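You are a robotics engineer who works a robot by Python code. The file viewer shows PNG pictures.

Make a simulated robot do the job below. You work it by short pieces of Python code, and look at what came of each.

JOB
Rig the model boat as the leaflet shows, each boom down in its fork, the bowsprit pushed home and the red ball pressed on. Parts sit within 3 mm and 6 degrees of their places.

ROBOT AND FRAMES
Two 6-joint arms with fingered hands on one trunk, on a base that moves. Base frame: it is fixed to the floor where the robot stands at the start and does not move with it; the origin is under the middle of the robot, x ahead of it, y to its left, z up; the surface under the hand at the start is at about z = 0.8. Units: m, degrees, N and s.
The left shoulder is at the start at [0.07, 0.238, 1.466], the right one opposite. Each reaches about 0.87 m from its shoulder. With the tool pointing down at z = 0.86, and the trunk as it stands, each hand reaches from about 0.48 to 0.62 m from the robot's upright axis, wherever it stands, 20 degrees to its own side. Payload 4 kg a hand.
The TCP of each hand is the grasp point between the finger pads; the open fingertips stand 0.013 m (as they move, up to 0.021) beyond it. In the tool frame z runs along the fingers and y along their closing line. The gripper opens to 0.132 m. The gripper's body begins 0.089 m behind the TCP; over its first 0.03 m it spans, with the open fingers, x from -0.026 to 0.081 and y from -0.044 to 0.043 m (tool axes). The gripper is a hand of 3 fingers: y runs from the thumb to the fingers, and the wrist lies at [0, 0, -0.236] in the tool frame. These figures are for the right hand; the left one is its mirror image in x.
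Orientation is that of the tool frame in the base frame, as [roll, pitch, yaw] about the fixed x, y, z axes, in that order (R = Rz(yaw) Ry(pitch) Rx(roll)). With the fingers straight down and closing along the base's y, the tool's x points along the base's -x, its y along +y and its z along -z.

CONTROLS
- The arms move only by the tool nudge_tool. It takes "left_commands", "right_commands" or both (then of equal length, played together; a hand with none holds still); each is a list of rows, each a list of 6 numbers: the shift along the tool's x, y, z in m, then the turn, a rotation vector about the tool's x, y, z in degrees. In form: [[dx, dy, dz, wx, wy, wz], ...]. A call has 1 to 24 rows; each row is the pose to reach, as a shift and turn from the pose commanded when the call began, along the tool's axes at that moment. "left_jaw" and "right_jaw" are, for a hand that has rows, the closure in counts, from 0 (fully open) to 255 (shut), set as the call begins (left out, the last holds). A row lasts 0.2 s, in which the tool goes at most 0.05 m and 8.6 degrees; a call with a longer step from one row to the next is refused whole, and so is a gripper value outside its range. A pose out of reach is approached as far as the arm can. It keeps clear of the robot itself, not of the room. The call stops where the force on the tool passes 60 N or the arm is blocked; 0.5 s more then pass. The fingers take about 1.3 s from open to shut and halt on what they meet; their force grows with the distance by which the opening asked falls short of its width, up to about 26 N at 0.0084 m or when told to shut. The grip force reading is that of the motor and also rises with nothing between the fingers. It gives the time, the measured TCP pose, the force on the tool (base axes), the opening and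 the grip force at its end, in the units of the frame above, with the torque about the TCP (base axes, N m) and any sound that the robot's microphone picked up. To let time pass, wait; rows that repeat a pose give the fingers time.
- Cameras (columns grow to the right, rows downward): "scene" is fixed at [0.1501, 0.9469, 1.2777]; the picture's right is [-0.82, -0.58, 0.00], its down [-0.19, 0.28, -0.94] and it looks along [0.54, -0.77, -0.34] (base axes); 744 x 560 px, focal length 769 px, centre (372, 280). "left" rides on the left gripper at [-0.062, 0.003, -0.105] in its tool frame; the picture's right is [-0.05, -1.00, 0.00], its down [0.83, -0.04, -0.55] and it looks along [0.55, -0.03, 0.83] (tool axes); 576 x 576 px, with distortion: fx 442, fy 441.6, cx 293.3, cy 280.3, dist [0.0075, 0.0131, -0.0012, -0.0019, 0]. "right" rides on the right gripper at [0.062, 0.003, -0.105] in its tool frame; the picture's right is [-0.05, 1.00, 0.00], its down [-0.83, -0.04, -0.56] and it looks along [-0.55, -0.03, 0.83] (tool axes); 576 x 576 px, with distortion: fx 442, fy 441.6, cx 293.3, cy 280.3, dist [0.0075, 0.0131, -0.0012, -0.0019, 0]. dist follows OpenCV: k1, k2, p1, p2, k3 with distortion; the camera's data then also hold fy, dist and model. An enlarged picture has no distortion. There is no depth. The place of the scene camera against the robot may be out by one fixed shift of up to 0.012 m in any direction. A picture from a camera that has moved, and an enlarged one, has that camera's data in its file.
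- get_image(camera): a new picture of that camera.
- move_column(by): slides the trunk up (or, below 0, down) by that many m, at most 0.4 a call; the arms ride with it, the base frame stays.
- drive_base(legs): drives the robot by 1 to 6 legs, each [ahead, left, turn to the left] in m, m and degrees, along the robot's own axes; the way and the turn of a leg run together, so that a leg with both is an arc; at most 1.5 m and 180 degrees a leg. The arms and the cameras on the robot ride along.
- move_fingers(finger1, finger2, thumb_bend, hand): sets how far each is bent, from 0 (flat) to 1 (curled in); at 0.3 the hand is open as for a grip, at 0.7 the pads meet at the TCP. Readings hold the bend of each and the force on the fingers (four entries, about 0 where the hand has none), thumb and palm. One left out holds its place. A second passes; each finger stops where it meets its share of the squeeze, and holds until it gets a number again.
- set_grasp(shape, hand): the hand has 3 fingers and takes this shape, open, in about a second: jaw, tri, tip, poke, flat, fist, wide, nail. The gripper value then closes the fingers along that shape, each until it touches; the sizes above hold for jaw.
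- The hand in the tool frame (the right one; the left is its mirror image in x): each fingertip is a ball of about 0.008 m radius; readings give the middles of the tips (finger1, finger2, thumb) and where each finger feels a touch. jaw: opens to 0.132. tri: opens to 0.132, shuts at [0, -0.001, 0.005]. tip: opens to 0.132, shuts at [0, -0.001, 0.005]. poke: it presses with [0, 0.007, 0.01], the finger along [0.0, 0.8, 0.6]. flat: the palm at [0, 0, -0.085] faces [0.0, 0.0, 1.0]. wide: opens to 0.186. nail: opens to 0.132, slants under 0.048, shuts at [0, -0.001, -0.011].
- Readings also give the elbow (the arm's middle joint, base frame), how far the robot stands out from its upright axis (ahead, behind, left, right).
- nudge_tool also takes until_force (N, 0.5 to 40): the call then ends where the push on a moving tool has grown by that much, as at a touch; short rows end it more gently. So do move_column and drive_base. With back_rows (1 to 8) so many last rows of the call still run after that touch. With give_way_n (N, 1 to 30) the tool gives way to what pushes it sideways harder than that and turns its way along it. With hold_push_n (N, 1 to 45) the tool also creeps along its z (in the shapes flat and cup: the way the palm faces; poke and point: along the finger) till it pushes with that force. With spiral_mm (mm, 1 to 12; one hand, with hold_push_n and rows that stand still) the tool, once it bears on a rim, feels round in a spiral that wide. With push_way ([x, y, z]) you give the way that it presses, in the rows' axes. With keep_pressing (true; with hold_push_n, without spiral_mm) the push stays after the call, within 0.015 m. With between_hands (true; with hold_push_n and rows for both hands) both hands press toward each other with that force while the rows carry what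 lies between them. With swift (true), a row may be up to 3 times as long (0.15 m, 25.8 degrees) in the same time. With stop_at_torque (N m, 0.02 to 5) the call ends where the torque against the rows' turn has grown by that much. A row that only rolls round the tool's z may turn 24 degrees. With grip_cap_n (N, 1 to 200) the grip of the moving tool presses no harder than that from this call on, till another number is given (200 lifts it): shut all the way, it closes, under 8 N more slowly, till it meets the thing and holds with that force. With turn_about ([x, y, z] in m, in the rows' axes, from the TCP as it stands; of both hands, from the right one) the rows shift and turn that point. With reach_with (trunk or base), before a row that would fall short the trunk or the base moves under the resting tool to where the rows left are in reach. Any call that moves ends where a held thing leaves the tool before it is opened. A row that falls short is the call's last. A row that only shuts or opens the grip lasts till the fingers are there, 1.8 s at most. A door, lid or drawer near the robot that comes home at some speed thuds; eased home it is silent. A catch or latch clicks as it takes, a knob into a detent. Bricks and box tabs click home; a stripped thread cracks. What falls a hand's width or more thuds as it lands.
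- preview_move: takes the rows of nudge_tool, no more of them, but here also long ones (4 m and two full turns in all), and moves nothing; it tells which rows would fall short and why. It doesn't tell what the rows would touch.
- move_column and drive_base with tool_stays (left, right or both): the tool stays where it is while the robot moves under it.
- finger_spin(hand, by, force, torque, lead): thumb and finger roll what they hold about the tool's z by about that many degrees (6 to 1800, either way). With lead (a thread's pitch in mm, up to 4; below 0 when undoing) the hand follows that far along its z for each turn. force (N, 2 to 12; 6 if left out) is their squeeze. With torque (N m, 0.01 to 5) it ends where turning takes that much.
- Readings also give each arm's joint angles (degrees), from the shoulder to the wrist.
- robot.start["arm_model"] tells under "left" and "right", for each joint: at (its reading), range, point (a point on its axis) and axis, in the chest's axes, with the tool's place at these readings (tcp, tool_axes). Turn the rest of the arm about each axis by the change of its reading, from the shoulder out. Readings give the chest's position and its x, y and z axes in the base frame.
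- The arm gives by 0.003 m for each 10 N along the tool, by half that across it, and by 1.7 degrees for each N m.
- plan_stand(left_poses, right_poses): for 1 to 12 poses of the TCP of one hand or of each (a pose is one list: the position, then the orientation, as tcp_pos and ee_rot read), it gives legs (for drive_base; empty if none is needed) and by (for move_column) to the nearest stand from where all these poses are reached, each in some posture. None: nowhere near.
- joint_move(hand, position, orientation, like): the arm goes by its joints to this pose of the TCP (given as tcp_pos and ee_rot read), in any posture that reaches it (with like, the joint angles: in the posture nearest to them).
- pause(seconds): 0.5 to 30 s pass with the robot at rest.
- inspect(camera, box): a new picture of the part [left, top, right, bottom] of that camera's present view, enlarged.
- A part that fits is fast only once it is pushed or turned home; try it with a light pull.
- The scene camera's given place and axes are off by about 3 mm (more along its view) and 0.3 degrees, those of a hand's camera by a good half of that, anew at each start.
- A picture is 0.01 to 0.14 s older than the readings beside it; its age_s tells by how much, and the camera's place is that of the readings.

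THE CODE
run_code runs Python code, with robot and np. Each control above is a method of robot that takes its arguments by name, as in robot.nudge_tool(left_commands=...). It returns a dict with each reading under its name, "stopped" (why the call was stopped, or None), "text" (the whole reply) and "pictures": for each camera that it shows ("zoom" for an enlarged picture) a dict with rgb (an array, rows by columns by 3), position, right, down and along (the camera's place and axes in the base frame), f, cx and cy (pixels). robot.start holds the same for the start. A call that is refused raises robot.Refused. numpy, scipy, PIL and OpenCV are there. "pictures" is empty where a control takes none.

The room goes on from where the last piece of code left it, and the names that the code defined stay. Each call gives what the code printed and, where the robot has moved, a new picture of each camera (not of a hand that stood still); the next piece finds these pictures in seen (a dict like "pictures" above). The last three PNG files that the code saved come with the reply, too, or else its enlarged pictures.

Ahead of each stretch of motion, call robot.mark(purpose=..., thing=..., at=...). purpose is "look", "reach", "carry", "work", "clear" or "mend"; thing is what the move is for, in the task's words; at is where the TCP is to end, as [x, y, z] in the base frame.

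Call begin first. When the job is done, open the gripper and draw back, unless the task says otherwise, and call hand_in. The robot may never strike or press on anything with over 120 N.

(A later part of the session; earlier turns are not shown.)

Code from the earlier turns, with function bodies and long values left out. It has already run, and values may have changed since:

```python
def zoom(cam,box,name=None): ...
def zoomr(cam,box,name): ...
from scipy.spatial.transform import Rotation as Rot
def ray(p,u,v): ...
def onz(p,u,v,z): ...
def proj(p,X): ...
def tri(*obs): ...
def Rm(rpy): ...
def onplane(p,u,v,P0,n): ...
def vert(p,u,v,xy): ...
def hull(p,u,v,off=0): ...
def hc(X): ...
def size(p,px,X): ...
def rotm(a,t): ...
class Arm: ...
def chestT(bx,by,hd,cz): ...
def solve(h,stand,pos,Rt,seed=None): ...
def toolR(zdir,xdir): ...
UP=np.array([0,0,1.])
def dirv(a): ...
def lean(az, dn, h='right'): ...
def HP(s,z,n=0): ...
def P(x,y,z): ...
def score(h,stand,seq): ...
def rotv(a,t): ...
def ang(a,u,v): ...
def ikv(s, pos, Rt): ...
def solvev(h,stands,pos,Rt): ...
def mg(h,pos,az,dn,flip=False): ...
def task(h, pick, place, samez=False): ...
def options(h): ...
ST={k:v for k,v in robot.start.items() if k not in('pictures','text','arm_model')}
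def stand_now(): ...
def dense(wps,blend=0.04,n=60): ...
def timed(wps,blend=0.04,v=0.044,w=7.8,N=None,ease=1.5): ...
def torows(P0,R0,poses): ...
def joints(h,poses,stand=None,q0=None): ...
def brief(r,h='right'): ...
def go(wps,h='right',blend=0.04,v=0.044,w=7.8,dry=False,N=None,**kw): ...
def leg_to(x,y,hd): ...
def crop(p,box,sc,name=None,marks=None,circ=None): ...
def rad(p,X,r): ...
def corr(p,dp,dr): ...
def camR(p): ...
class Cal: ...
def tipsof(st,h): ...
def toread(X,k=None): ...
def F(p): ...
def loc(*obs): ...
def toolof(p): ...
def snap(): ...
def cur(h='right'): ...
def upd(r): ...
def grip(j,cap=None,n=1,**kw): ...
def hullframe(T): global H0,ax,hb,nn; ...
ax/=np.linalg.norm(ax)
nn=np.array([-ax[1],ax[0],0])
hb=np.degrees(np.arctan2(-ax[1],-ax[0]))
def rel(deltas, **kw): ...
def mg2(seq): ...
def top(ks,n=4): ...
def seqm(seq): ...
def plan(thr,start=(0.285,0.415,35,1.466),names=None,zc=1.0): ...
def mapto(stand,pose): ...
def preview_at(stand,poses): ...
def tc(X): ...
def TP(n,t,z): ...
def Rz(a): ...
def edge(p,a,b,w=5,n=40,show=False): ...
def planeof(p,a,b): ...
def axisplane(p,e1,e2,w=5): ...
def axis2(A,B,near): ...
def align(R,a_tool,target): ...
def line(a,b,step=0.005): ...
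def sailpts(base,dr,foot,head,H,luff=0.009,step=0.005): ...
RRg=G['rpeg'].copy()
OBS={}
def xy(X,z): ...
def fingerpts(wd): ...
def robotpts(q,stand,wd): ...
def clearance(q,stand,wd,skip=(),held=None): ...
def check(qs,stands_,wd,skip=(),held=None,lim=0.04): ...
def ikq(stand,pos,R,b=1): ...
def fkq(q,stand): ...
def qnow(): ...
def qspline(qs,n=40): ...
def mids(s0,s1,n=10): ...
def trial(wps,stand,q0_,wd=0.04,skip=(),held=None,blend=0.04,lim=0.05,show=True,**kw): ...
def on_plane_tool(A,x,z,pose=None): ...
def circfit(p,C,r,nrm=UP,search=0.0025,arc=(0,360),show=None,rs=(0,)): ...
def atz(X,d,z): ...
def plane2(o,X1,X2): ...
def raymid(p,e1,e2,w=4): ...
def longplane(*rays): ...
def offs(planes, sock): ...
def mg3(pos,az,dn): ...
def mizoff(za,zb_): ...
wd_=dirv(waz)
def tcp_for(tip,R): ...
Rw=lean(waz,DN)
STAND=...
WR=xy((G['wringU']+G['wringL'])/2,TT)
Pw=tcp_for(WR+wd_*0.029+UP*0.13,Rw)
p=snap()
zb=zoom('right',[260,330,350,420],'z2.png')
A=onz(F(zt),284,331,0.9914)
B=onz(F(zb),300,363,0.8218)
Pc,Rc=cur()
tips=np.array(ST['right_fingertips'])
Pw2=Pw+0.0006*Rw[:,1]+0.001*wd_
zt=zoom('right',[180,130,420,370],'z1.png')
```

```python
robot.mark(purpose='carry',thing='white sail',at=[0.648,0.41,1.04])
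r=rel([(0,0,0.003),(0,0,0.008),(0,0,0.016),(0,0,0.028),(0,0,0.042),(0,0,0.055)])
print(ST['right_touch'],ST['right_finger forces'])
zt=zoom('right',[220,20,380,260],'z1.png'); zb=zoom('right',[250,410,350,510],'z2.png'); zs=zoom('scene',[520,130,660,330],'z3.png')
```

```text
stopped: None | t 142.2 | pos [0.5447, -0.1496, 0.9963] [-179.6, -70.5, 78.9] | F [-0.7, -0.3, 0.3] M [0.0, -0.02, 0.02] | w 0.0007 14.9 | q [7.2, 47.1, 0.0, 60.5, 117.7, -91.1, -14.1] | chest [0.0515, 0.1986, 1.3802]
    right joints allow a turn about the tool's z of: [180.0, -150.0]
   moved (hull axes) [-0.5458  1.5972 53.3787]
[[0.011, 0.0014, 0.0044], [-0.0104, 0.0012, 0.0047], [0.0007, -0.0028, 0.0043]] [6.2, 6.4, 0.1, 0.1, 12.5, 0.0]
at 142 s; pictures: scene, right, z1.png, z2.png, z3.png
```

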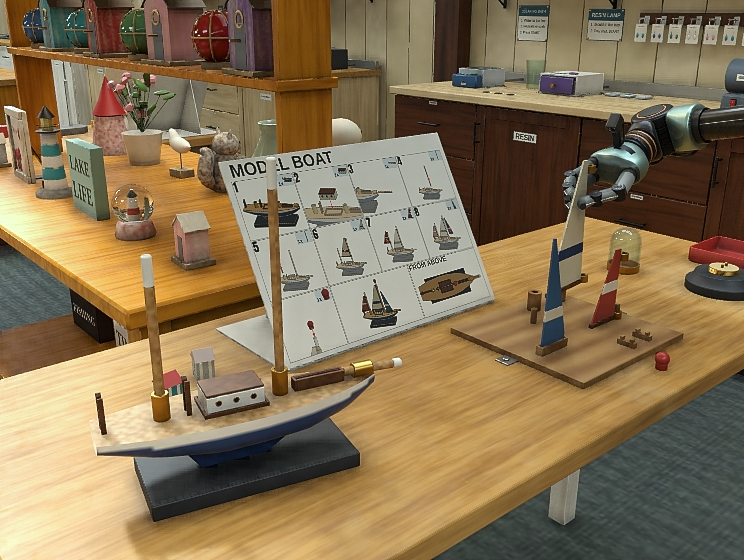

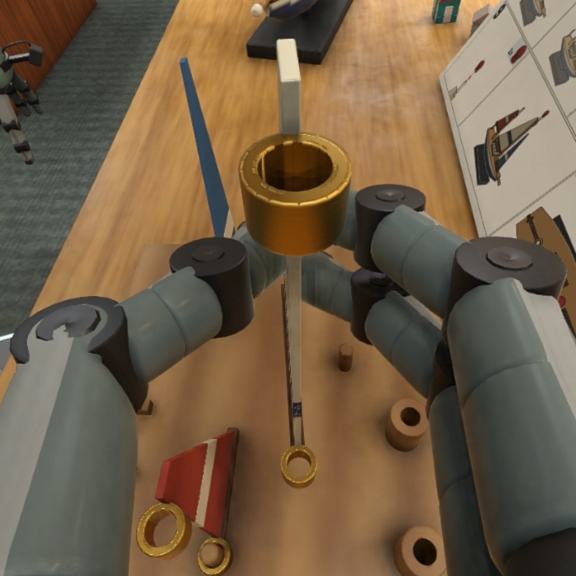

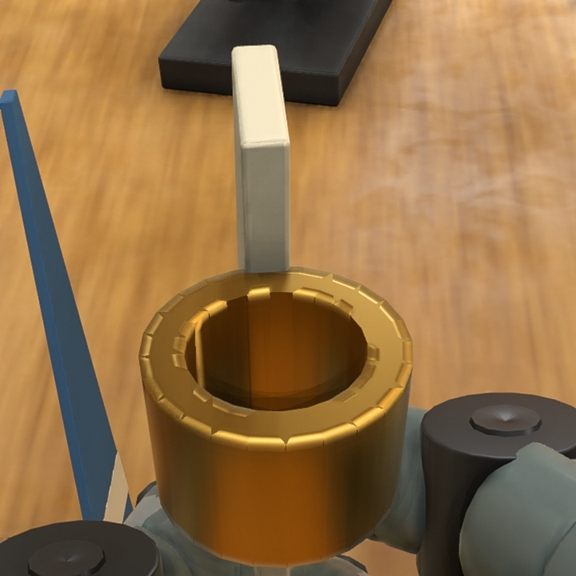

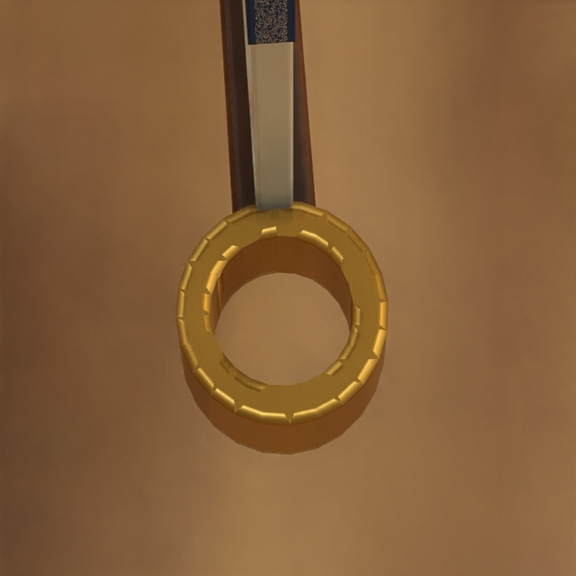

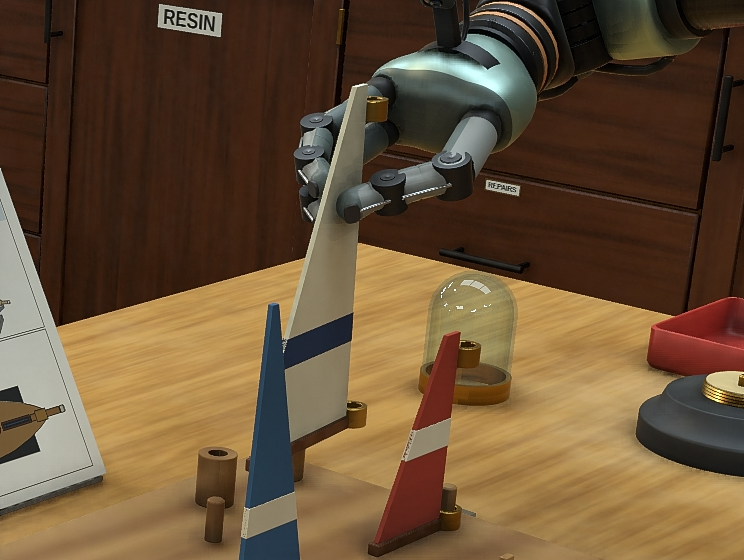

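```python
Pc,Rc=cur()
At=loc((zt,276.5,350),(zs,378,100)); Ab=loc((zb,283,312),(zs,357,404))
print(At,Ab,np.linalg.norm(At-Ab)); print(Rc.T@(At-Pc)*1000,Rc.T@(Ab-Pc)*1000)
ct=circfit(zt,At,0.0082,rs=(0,0.0003,-0.0003),show='c1.png'); cb=circfit(zb,Ab,0.0082,rs=(0,0.0003,-0.0003),show='c2.png')
zm=zoom('right',[200,250,400,450],'z3.png')
```

```text
[ 0.5409 -0.1743  1.0463] [ 0.535  -0.1716  0.8777] 0.16876606955607465
[ 39.3728   1.5836 -42.5905] [-118.9918   -4.4095   15.4328]
circ 4.13 [271.2 351. ] -0.0003
circ 4.14 [279.8 306.3] -0.0003
at 142 s; pictures: c1.png, c2.png, z3.png
```

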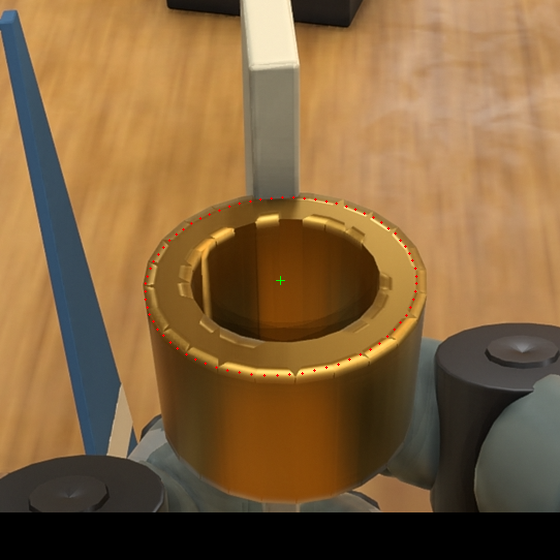

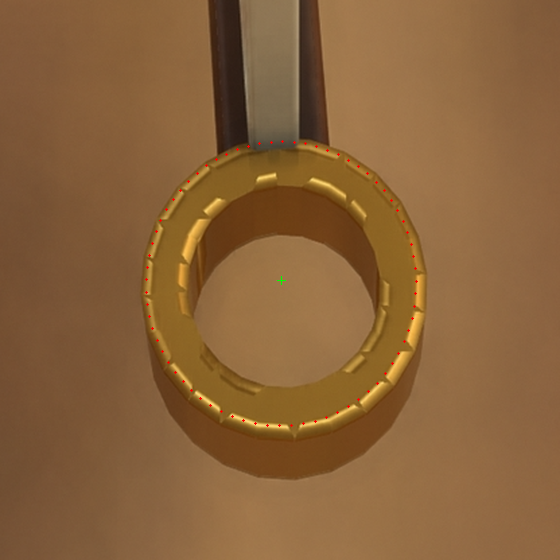

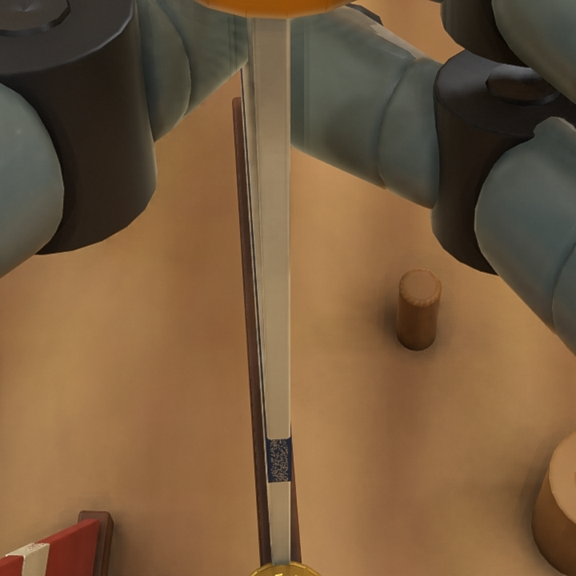

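```python
At=loc((zt,276.5,354),(zs,378,100)); Ab=loc((zb,283,312),(zs,357,404))
a_=(At-Ab)/np.linalg.norm(At-Ab)
b0=onplane(F(zm),260,560,Ab-0.005*a_,a_); b1=onplane(F(zm),232.5,97,Ab-0.005*a_,a_)
bd=(b1-b0)/np.linalg.norm(b1-b0); print(bd,np.degrees(np.arctan2(bd[1],bd[0])),(b1-Ab)@bd, np.cross(bd,b1-Ab)@a_, np.cross(bd,b0-Ab)@a_)
h0=onplane(F(zt),264.5,143,At+0.009*a_,a_); h1=onplane(F(zt),254,47,At+0.009*a_,a_); hd=(h1-At)-((h1-At)@a_)*a_; print(np.degrees(np.arctan2(hd[1],hd[0])),np.linalg.norm(hd))
SW=dict(top=Rc.T@(At-Pc),bot=Rc.T@(Ab-Pc),a=Rc.T@a_,b=Rc.T@bd)
print(SW)
def sailR(S,axis,boomdir):
    a=S['a']/np.linalg.norm(S['a']); b=S['b']-(S['b']@a)*a; b/=np.linalg.norm(b)
    A=np.array(axis,float); A/=np.linalg.norm(A); B=np.array(boomdir,float)-(np.array(boomdir)@A)*A; B/=np.linalg.norm(B)
    return np.c_[A,B,np.cross(A,B)]@np.c_[a,b,np.cross(a,b)].T
Rp=sailR(SW,UP,dirv(hb)); print(Rot.from_matrix(Rp).as_euler('xyz',degrees=True), Rp[:,2])
MS=HP(0.040,1.1323,0); print(MS, OBS['main'][0][[0,-1]], OBS['miz'][0][[0,-1]])
```

```text
[0.1362 0.9906 0.0124] 82.17277495349776 0.1054315110508154 0.0028090103502292152 0.0028090103502292144
80.60989491992503 0.01994597767598978
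{'top': array([ 0.0392,  0.0016, -0.0428]), 'bot': array([-0.119 , -0.0044,  0.0154]), 'a': array([ 0.9379,  0.0358, -0.345 ]), 'b': array([ 0.3464, -0.0491,  0.9368])}
[174.0732 -69.7054  63.8571] [ 0.5037  0.792  -0.345 ]
[0.6536 0.3977 1.1323] [[0.6535 0.3982 0.883 ]
 [0.6535 0.3982 1.1325]] [[0.7135 0.5059 0.883 ]
 [0.7135 0.5059 1.053 ]]
at 142 s; pictures: none, as the robot has not moved
```

```python
def sailpts(S,H=0.1785,foot=0.108,head=0.021):
    a=S['a']/np.linalg.norm(S['a']); b=S['b']-(S['b']@a)*a; b/=np.linalg.norm(b); o=S['bot']-0.0116*a; out=[]
    for h in np.linspace(0.003,H+0.0116,20):
        w=foot+(head-foot)*h/(H+0.0116)
        for d in np.linspace(0.009,w,8): out.append([*(o+h*a+d*b),0.003])
    out.append([*(o+0.005*a),0.009]); out.append([*(S['top']-0.005*a),0.009])
    return np.array(out)
HW=sailpts(SW)
MX=np.array([0.6535,0.398,0])
def sailpose(S,R,X,z): return (np.array([X[0],X[1],z])-R@S['bot'],R)
hov=sailpose(SW,Rp,MX,1.1323+0.0116+0.02); seat=sailpose(SW,Rp,MX,0.9106+0.0116)
print(hov[0],seat[0])
for st in [(-0.03,0.36,5,1.38),(0,0.36,10,1.38)]:
    print(st, stand_now())
    hv=mapto(st,hov); print(hv[0])
    W=[cur(),(cur()[0]+np.array([0.015,0.0,0.09]),cur()[1]),hv]
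    ps,J=trial(W,stand_now(),qnow(),wd=0.004,skip=('white','whiterings'),held=HW,blend=0.07,lim=0.08)
    ps,J2=trial([hov,seat],st,J[-1,:6],wd=0.004,skip=('white','whiterings','main'),lim=0.06)
```

```text
[0.6677 0.4205 1.281 ] [0.6677 0.4205 1.0393]
(-0.03, 0.36, 5, 1.38) (0.0497, 0.195, 5.1, 1.3802)
[0.7473 0.2567 1.2812]
15 rows; min margin 13.0 max j2 55.0 max dq [4. 8. 7. 9. 5. 8.]
[[  6.  48.  64. 119. -90. -12.  25.]
 [  5.  55.  76. 125. -84.  -1.  31.]
 [ 11.  46.  93. 111. -73.  21.  42.]
 [ 23.  27.  99.  84. -76.  41.  39.]
 [ 35.   4.  97.  57. -81.  49.  27.]
 [ 43. -10.  89.  39. -79.  51.  13.]]
  clearance mm: {'red': (34, 0), 'redrings': (45, 0), 'jib': (45, 0), 'holders': (45, 0), 'table': (74, 0)}
7 rows; min margin 13.1 max j2 -8.0 max dq [4. 1. 6. 4. 4. 6.]
[[ 42. -10.  88.  40. -78.  50.  13.]
 [ 38. -10.  87.  41. -74.  46.  13.]
 [ 34.  -9.  85.  43. -70.  41.  14.]
 [ 31.  -9.  81.  45. -66.  36.  14.]
 [ 29.  -8.  76.  48. -61.  30.  15.]
 [ 28.  -8.  68.  53. -56.  21.  15.]]
  clearance mm: {}
(0, 0.36, 10, 1.38) (0.0497, 0.195, 5.1, 1.3802)
[0.7201 0.1983 1.2812]
14 rows; min margin 19.3 max j2 56.0 max dq [ 4.  9.  7. 11.  6.  9.]
[[  6.  48.  64. 119. -90. -12.  25.]
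 [  4.  55.  76. 126. -84.  -2.  31.]
 [  8.  50.  95. 114. -69.  21.  46.]
 [ 16.  39. 102.  95. -68.  39.  42.]
 [ 28.  15. 106.  63. -78.  55.  37.]
 [ 37.  -4. 102.  41. -82.  58.  19.]]
  clearance mm: {'red': (34, 0), 'jib': (44, 0), 'redrings': (45, 0), 'holders': (45, 0), 'table': (74, 0)}
7 rows; min margin 19.3 max j2 -3.0 max dq [5. 0. 5. 3. 5. 6.]
[[ 35.  -4. 102.  41. -80.  57.  19.]
 [ 31.  -4. 101.  42. -76.  53.  19.]
 [ 26.  -3.  98.  44. -72.  48.  20.]
 [ 23.  -3.  95.  46. -67.  42.  20.]
 [ 20.  -3.  90.  49. -62.  36.  20.]
 [ 18.  -3.  83.  53. -56.  28.  20.]]
  clearance mm: {}
at 142 s; pictures: none, as the robot has not moved
```

```python
rd_=dirv(75.5)
for st in [(-0.03,0.36,5,1.38),(0,0.36,10,1.38),(-0.01,0.36,8,1.38)]:
    print(st)
    for dn in (50,60,68):
        Rr=lean(75.5,dn); Pr=tcp_for(RRg+0.026*rd_+UP*0.063,Rr)
        J=joints('right',[(Pr-0.08*Rr[:,2],Rr),(Pr,Rr),(Pr+UP*0.1,Rr)],st,[18,-3,83,53,-56,28])
        print(dn,J.round(0).tolist())
print(ST['stands out'])
preview_at((0,0.36,10,1.38),[hov,seat])
```

```text
(-0.03, 0.36, 5, 1.38)
50 [[42.0, 56.0, 11.0, 71.0, -100.0, -41.0, -99.0], [39.0, 49.0, 11.0, 72.0, -92.0, -40.0, -99.0], [37.0, 51.0, 26.0, 75.0, -98.0, -27.0, 17.0]]
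60 [[45.0, 50.0, 14.0, 59.0, -91.0, -34.0, 12.0], [43.0, 45.0, 11.0, 60.0, -84.0, -36.0, -99.0], [25.0, 53.0, 47.0, 76.0, -94.0, -14.0, 21.0]]
68 [[26.0, 52.0, 45.0, 67.0, -91.0, -15.0, 24.0], [30.0, 44.0, 33.0, 60.0, -83.0, -21.0, 31.0], [21.0, 54.0, 57.0, 71.0, -93.0, -6.0, 22.0]]
(0, 0.36, 10, 1.38)
50 [[31.0, 61.0, 11.0, 82.0, -99.0, -43.0, -99.0], [29.0, 53.0, 11.0, 82.0, -91.0, -43.0, -99.0], [5.0, 64.0, 45.0, 105.0, -90.0, -22.0, 25.0]]
60 [[8.0, 63.0, 41.0, 93.0, -87.0, -23.0, 28.0], [14.0, 53.0, 36.0, 84.0, -82.0, -26.0, 33.0], [-6.0, 70.0, 59.0, 106.0, -80.0, -12.0, 35.0]]
68 [[-4.0, 68.0, 58.0, 95.0, -79.0, -11.0, 36.0], [5.0, 55.0, 50.0, 81.0, -78.0, -15.0, 37.0], [-11.0, 74.0, 68.0, 102.0, -74.0, -4.0, 41.0]]
(-0.01, 0.36, 8, 1.38)
50 [[35.0, 59.0, 11.0, 77.0, -99.0, -42.0, -99.0], [33.0, 52.0, 11.0, 78.0, -91.0, -42.0, -99.0], [17.0, 59.0, 40.0, 94.0, -94.0, -22.0, 21.0]]
60 [[20.0, 58.0, 36.0, 82.0, -91.0, -25.0, 24.0], [24.0, 50.0, 28.0, 75.0, -84.0, -29.0, 26.0], [8.0, 63.0, 56.0, 93.0, -87.0, -11.0, 28.0]]
68 [[9.0, 61.0, 54.0, 83.0, -85.0, -12.0, 30.0], [14.0, 51.0, 45.0, 73.0, -81.0, -16.0, 34.0], [4.0, 65.0, 64.0, 88.0, -84.0, -3.0, 31.0]]
[0.503, 0.243, 0.415, 0.661]
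every row is in reach
at 142 s; pictures: scene
```

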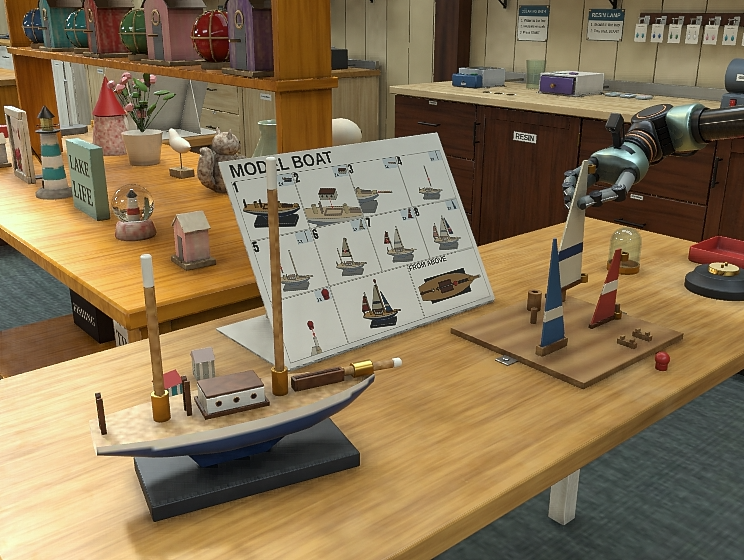

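```python
st=(-0.02,0.358,6,1.38)
hv=mapto(st,hov); print(hv[0])
W=[(cur()[0]+np.array([0.015,0.0,0.09]),cur()[1]),hv]
ps,J=trial([cur()]+W,stand_now(),qnow(),wd=0.004,skip=('white','whiterings'),held=HW,blend=0.07,lim=0.08,v=0.038)
t=robot.preview_move(right_commands=torows(*cur(),ps+[mapto(st,seat)]))['text']; print(t[:200])
if 'every row is in reach' in t:
    r=go(W,blend=0.07,v=0.038)
    print(cur()[0]-hv[0], ST['right_finger forces'])
    if not r['stopped'] and cur()[0][2]>1.275 and ST['right_finger forces'][4]>8:
        r=robot.drive_base(legs=[leg_to(*st[:3])]); STAND+=1; upd(r); brief(r); print(ST['robot x, y, heading'])
        import time; time.sleep(1.0); snap(); print(cur()[0]-hov[0])
```

```text
[0.7383 0.2467 1.2812]
17 rows; min margin 13.6 max j2 55.0 max dq [4. 7. 6. 8. 4. 7.]
[[  6.  48.  64. 119. -90. -12.  25.]
 [  5.  55.  80. 125. -81.   2.  34.]
 [ 11.  47.  94. 111. -72.  22.  43.]
 [ 21.  30. 101.  87. -74.  41.  41.]
 [ 31.  10. 100.  62. -80.  50.  33.]
 [ 42.  -9.  92.  39. -80.  53.  14.]]
  clearance mm: {'red': (33, 0), 'redrings': (43, 1), 'holders': (44, 0), 'jib': (44, 0), 'table': (72, 0)}
every row is in reach
right fingertips at the last pose, as now bent (base frame): [[0.749, 0.25, 1.049], [0.745, 0.243, 1.026], [0.734, 0.253, 1.038]]
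stopped: None | t 146.8 | pos [0.7395, 0.2474, 1.279] [173.8, -69.5, 63.1] | F [-0.1, 0.1, -0.3] M [0.03, -0.03, 0.0] | w 0.0008 15.3 | q [41.7, -8.5, 0.0, 92.6, 39.6, -80.0, 52.8] | chest [0.0522, 0.2004, 1.3789]
    right joints allow a turn about the tool's z of: [120.0, -220.0]
[-0.0005  0.0014 -0.0024] [6.1, 6.1, 0.1, 0.1, 12.3, 0.1]
stopped: None | t 148.8 | pos [0.667, 0.4238, 1.2797] [173.5, -69.5, 64.2] | F [-0.4, 0.3, -0.1] M [0.03, 0.03, -0.01] | w 0.0008 15.1 | q [41.8, -8.5, 0.0, 92.7, 39.6, -80.1, 52.8] | chest [-0.0182, 0.3672, 1.3792]
[-0.0174, 0.3657, 6.0]
[-0.0005  0.0056 -0.0021]
at 149 s; pictures: scene, right, left
```

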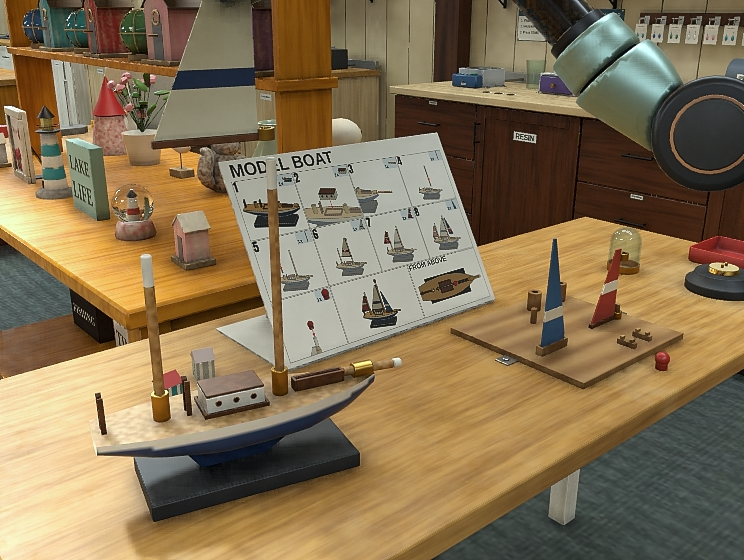

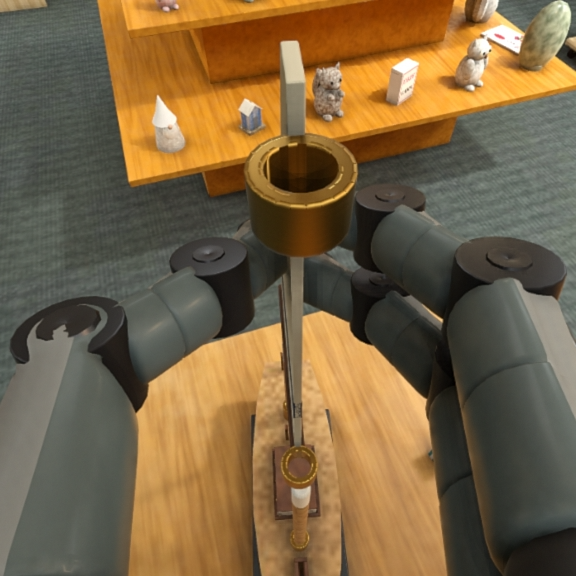

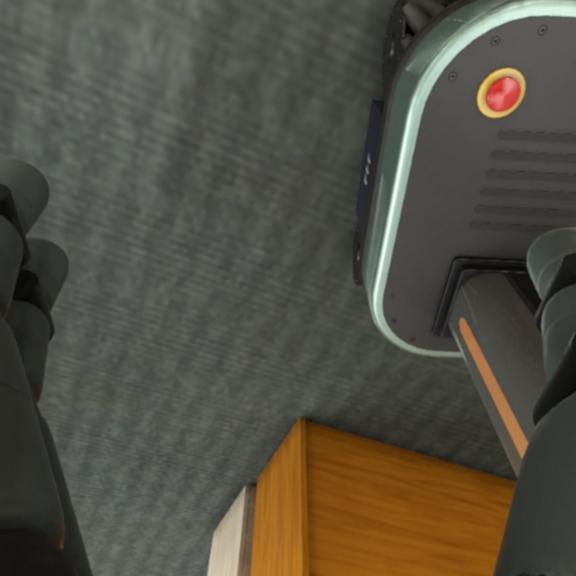

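```python
p=snap()
zs=zoom('scene',[230,105,310,195],'z1.png'); zb=zoom('right',[250,435,350,555],'z2.png'); zt=zoom('right',[220,20,380,260],'z3.png')
Pc,Rc=cur()
print(proj(F(zs),[Pc+Rc@SW['bot'],MS]),proj(F(zb),[Pc+Rc@SW['bot'],MS,HP(0.04,0.9106,0)]),proj(F(zt),Pc+Rc@SW['top']))
```

```text
[[344.0929 136.843 ]
 [374.3978 327.945 ]] [[276.891  144.8126]
 [307.968  258.4144]
 [294.1532 501.4208]] [267.2345 361.5312]
at 149 s; pictures: z1.png, z2.png, z3.png
```

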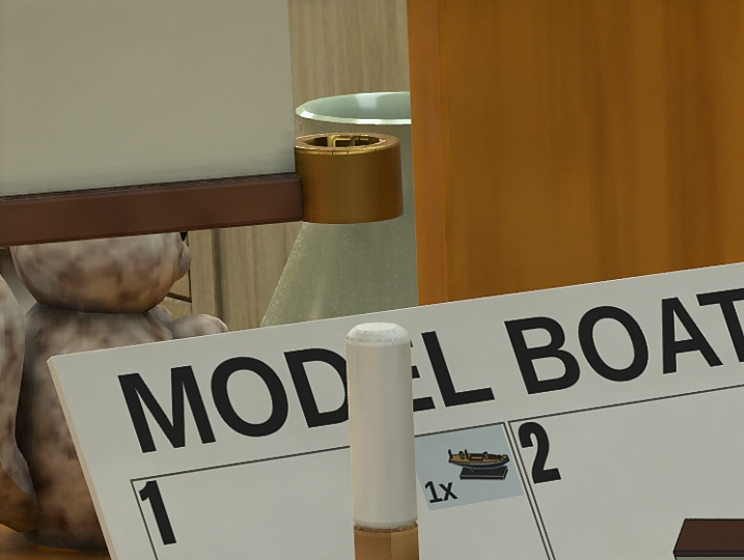

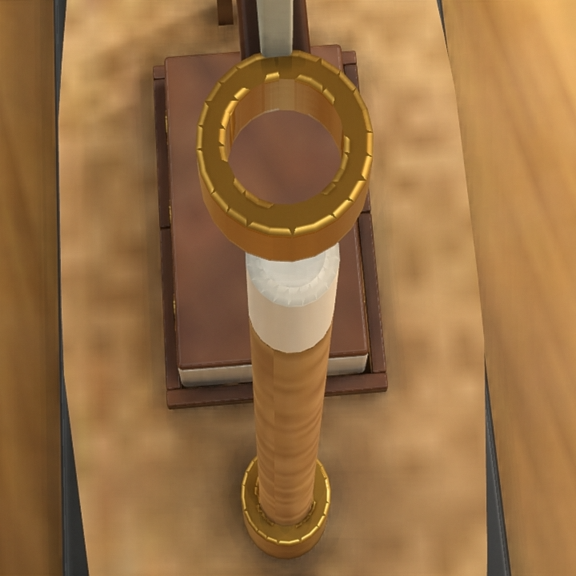

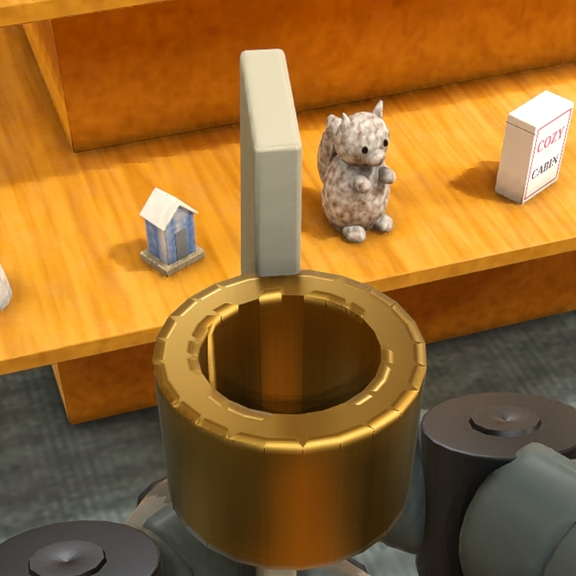

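```python
def onray(p,u,v,X):
    o,d=ray(F(p),u,v); return o+d*((X-o)@d)
Ab=loc((zb,285,143),(zs,346,143)); Mt=loc((zb,293.5,259),(zs,378,328))
print(hc(Ab),hc(Mt),(hc(Ab)-hc(Mt))*1000)
Ab2=onz(F(zb),285,143,Ab[2]); Mt2=onz(F(zb),293.5,259,1.1323); So=onz(F(zb),286.5,495,0.9106)
print('hand only',hc(Ab2),hc(Mt2),hc(So),(hc(Ab2)-hc(Mt2))*1000)
At2=onray(zt,290,355,Pc+Rc@SW['top']); print(hc(At2),np.linalg.norm(At2-Ab2))
zm=zoom('right',[220,250,380,450],'z1.png'); zs2=zoom('scene',[130,60,310,200],'z2.png')
```

```text
[ 0.0357 -0.0023  1.161 ] [ 0.0401 -0.0015  1.1325] [-4.3974 -0.7243 28.4321]
hand only [ 0.0352 -0.0021  1.161 ] [ 0.04   -0.0015  1.1323] [ 0.0389 -0.0014  0.9106] [-4.7064 -0.6058 28.6681]
[ 0.0348 -0.0024  1.3309] 0.16992472442274592
at 149 s; pictures: z1.png, z2.png
```

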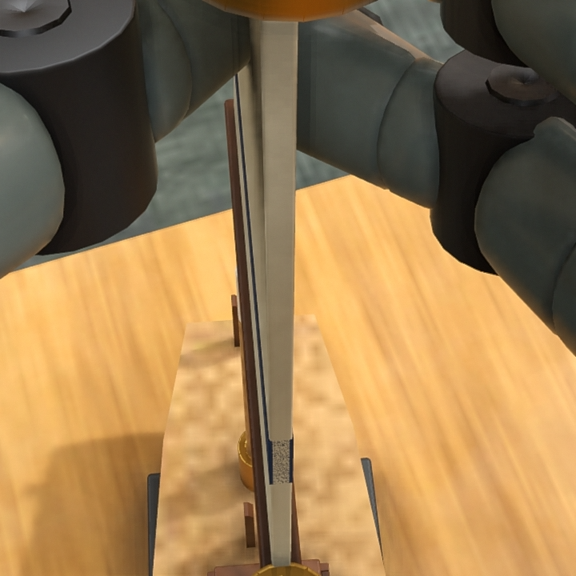

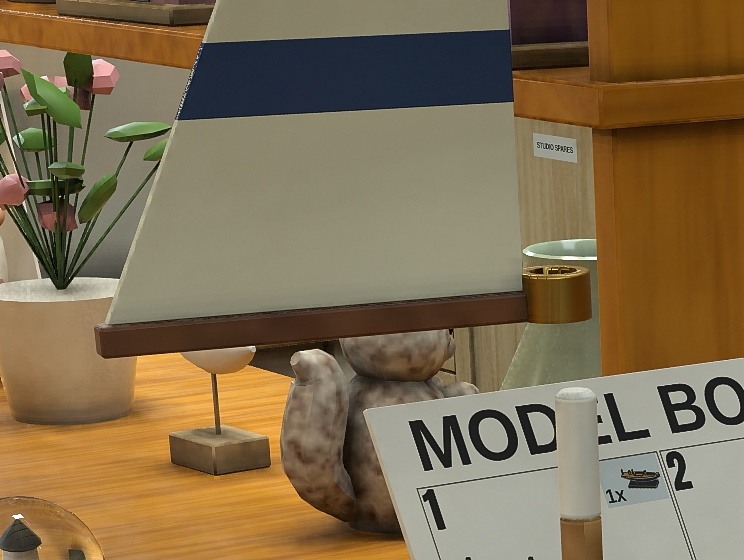

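```python
a_=(At2-Ab2)/np.linalg.norm(At2-Ab2)
b0=onplane(F(zm),260,560,Ab2-0.004*a_,a_); b1=onplane(F(zm),224.5,100,Ab2-0.004*a_,a_)
bd=(b1-b0)/np.linalg.norm(b1-b0); print(np.degrees(np.arctan2(bd[1],bd[0])),hb,(b1-Ab2)@bd,hc(b0),hc(b1))
print('prong',hc(onz(F(zm),244.5,505,0.9205)),'rear prong',hc(onz(F(zm),231.5,297,0.9205)))
SW=dict(top=Rc.T@(At2-Pc),bot=Rc.T@(Ab2-Pc),a=Rc.T@a_,b=Rc.T@bd); print(SW)
print(nn,ax)
```

```text
61.86269002270155 61.11209106291089 0.10437833248616574 [ 0.0249 -0.0057  1.1569] [-0.0691 -0.0069  1.1567]
prong [-0.0606 -0.0088  0.9205] rear prong [-0.1424 -0.0091  0.9205]
{'top': array([ 0.0395,  0.003 , -0.0427]), 'bot': array([-0.1198, -0.0037,  0.0161]), 'a': array([ 0.9375,  0.0394, -0.3459]), 'b': array([ 0.3478, -0.0673,  0.9351])}
[ 0.8756 -0.4831  0.    ] [-0.4831 -0.8756  0.    ]
at 149 s; pictures: none, as the robot has not moved
```

```python
maxis=UP+0.001*ax
Rp=sailR(SW,maxis,dirv(60.5))
MT=Mt2.copy()
tgt=sailpose(SW,Rp,MT,1.1323+0.0116+0.004)
print((hc(tgt[0])-hc(cur()[0]))*1000,np.degrees(Rot.from_matrix(Rp@cur()[1].T).as_rotvec()))
r=go([tgt],v=0.008)
zs=zoom('scene',[230,115,310,205],'z1.png'); zb=zoom('right',[250,435,350,555],'z2.png')
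Pc,Rc=cur(); print((hc(Pc+Rc@SW['bot'])-hc(MT))*1000)
```

```text
[  5.1681   1.4239 -12.9692] [ 0.2338 -0.0242 -1.3628]
stopped: None | t 149.9 | pos [0.667, 0.4164, 1.2665] [173.8, -69.5, 62.6] | F [0.1, -1.0, -0.4] M [-0.01, -0.01, 0.0] | w 0.0008 15.1 | q [39.4, -8.3, 0.0, 94.1, 38.9, -78.8, 52.7] | chest [-0.0175, 0.3656, 1.3795]
    right joints allow a turn about the tool's z of: [120.0, -220.0]
[ 2.6486  3.3304 16.6659]
at 150 s; pictures: scene, right, z1.png, z2.png
```

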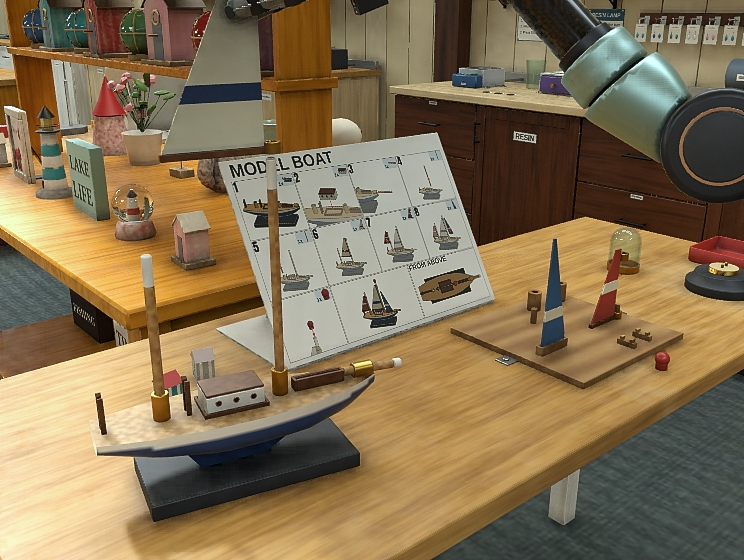

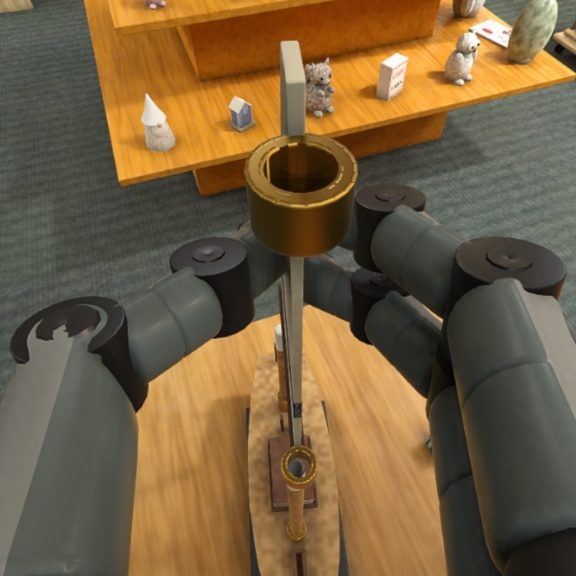

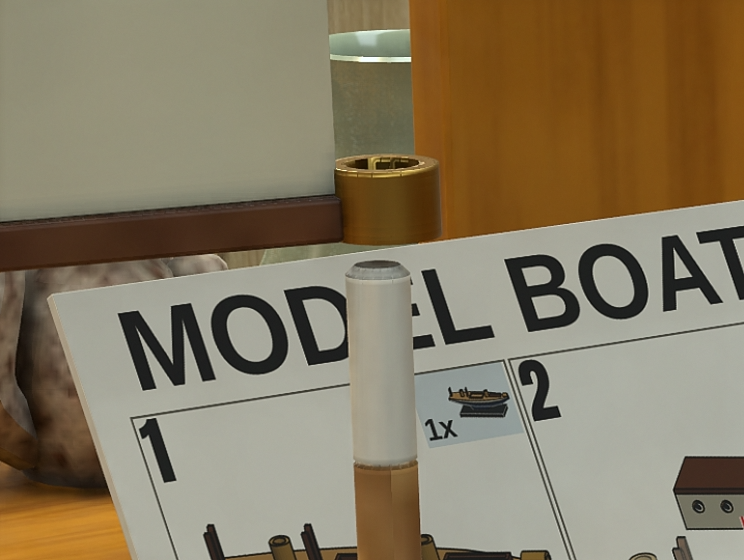

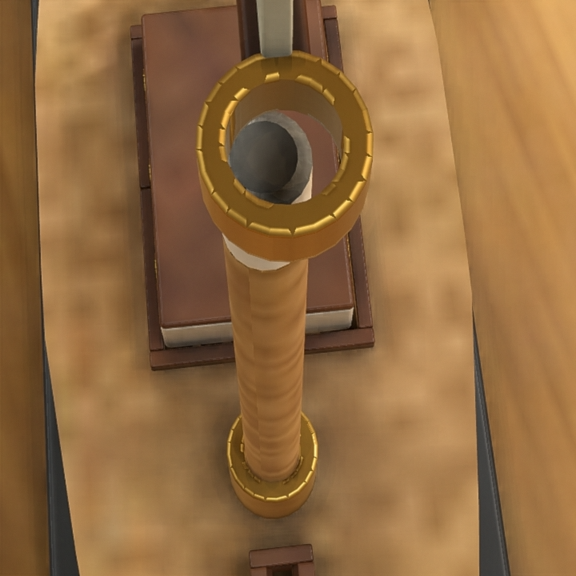

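```python
time.sleep(0.6); p=snap()
zs=zoom('scene',[230,115,310,205],'z1.png'); zb=zoom('right',[250,435,350,555],'z2.png')
Pc,Rc=cur(); Ab2=Pc+Rc@SW['bot']; print((hc(Ab2)-hc(MT))*1000)
print(proj(F(zb),[Ab2,MT]), proj(F(zs),[Ab2,MT]))
print(Rot.from_matrix(Rc@Rp.T).as_rotvec()*57.3)
```

```text
[ 2.6486  3.3304 16.6659]
[[285.0045 143.1132]
 [249.6085 160.4957]] [[382.1476 153.3604]
 [377.3457 267.4261]]
[-0.0624  0.0764  0.0014]
at 150 s; pictures: z1.png, z2.png
```

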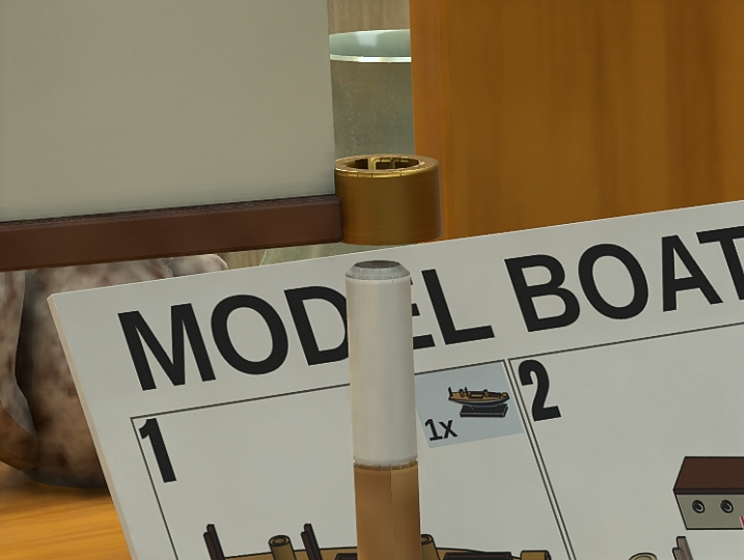

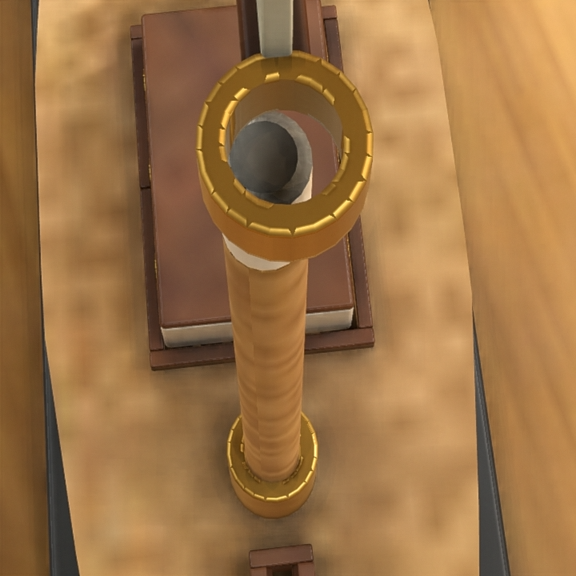

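```python
Ab=loc((zb,285,143),(zs,386,163)); Mt=loc((zb,262.5,156),(zs,377.5,267))
print(hc(Ab),hc(Mt),(hc(Ab)-hc(Mt))*1000)
Ab2=onz(F(zb),285,143,1.1323+(Ab-Mt)[2]); Mt2=onz(F(zb),262.5,156,1.1323); So=onz(F(zb),272.5,452,0.9106)
print('hand only',hc(Ab2),hc(Mt2),hc(So),(hc(Ab2)-hc(Mt2))*1000)
```

```text
[0.0427 0.0017 1.1476] [ 0.04   -0.0003  1.1322] [ 2.6789  2.0033 15.3694]
hand only [0.0423 0.0019 1.1477] [ 0.0397 -0.0002  1.1323] [ 0.0398 -0.0001  0.9106] [ 2.6328  2.0196 15.3694]
at 150 s; pictures: none, as the robot has not moved
```

```python
c=-0.0026*ax-0.002*nn
r=rel([c-UP*0.0003,c-UP*0.001,c-UP*0.003,c-UP*0.007,c-UP*0.012,c-UP*0.02,c-UP*0.03,c-UP*0.04],until_force=3)
zs=zoom('scene',[230,135,310,225],'z1.png'); zb=zoom('right',[250,405,350,555],'z2.png')
Pc,Rc=cur(); print((hc(Pc+Rc@SW['bot'])-hc(Mt2))*1000,(hc(Pc+Rc@SW['top'])-hc(Mt2))*1000); print(ST['right_finger forces'])
```

```text
stopped: None | t 152.4 | pos [0.6659, 0.4186, 1.2276] [173.8, -69.5, 62.6] | F [0.3, -0.5, -0.5] M [0.0, 0.01, -0.01] | w 0.0008 15.1 | q [35.1, -8.8, 0.0, 93.1, 39.3, -75.1, 48.7] | chest [-0.0175, 0.3656, 1.3795]
    right joints allow a turn about the tool's z of: [120.0, -220.0]
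   moved (hull axes) [ -2.6182  -3.7539 -41.3183]
[  0.5056  -1.7399 -24.6114] [  0.1405  -1.6393 145.3129]
[6.1, 6.2, 0.1, 0.0, 12.3, 0.1]
at 152 s; pictures: scene, right, z1.png, z2.png
```

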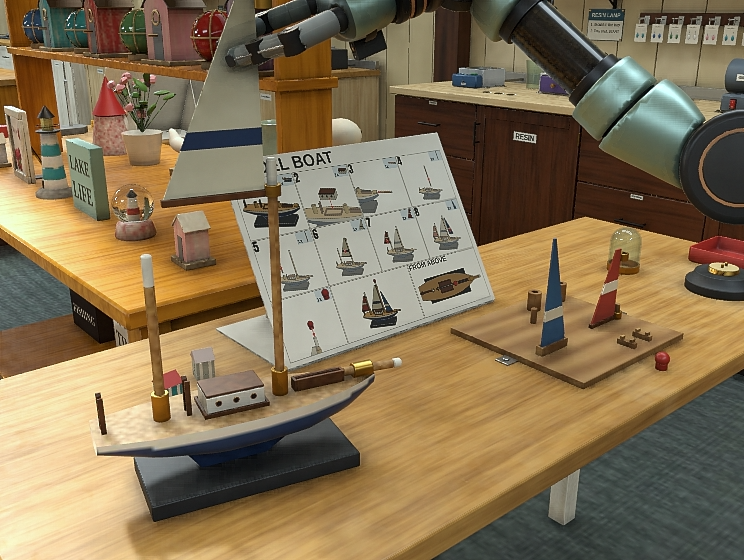

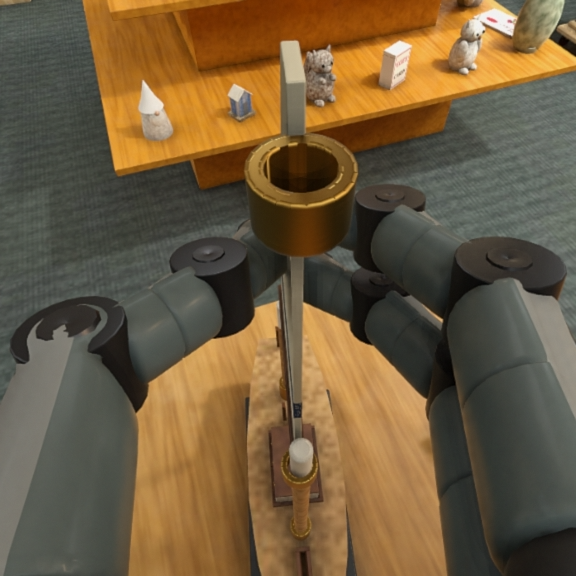

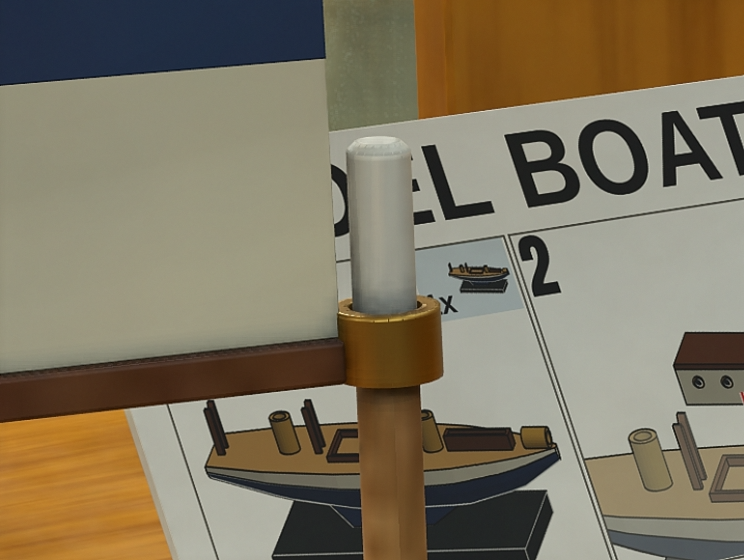

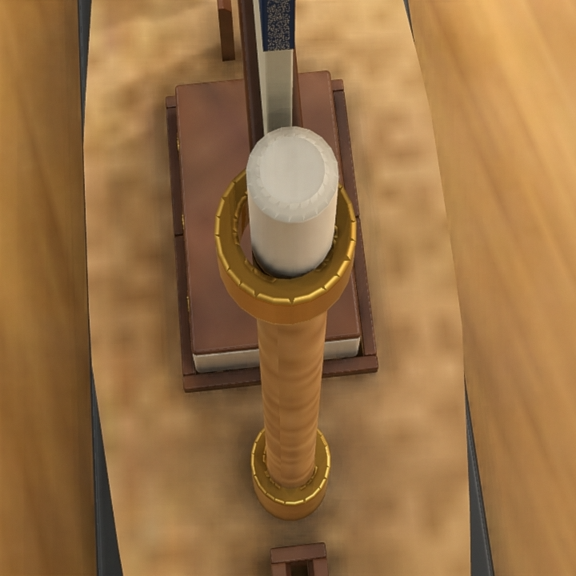

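```python
c=0.0006*nn
dz=[0.004,0.012]+list(np.linspace(0.022,0.118,11))+[0.124,0.127]
r=rel([c*min(1,d/0.02)-UP*d for d in dz],until_force=4)
zs=zoom('scene',[230,115,310,205],'z1.png'); zt=zoom('right',[220,100,380,340],'z2.png'); zs2=zoom('scene',[130,270,330,420],'z3.png')
Pc,Rc=cur(); print((hc(Pc+Rc@SW['bot'])-hc(Mt2))*1000,(hc(Pc+Rc@SW['top'])-hc(Mt2))*1000); print(ST['right_finger forces'])
```

```text
stopped: None | t 158.0 | pos [0.6675, 0.4195, 1.0988] [173.7, -69.5, 62.7] | F [0.6, -0.6, -0.2] M [0.0, -0.01, -0.03] | w 0.0008 15.2 | q [25.9, -7.5, 0.0, 83.1, 46.1, -62.0, 33.7] | chest [-0.0177, 0.3656, 1.3795]
    right joints allow a turn about the tool's z of: [130.0, -200.0]
   moved (hull axes) [   0.0964    1.4399 -127.6126]
[   0.4546   -0.4634 -152.2555] [ 0.3005 -0.1606 17.6689]
[6.2, 6.2, 0.0, 0.0, 12.3, 0.0]
at 158 s; pictures: scene, right, z1.png, z2.png, z3.png
```

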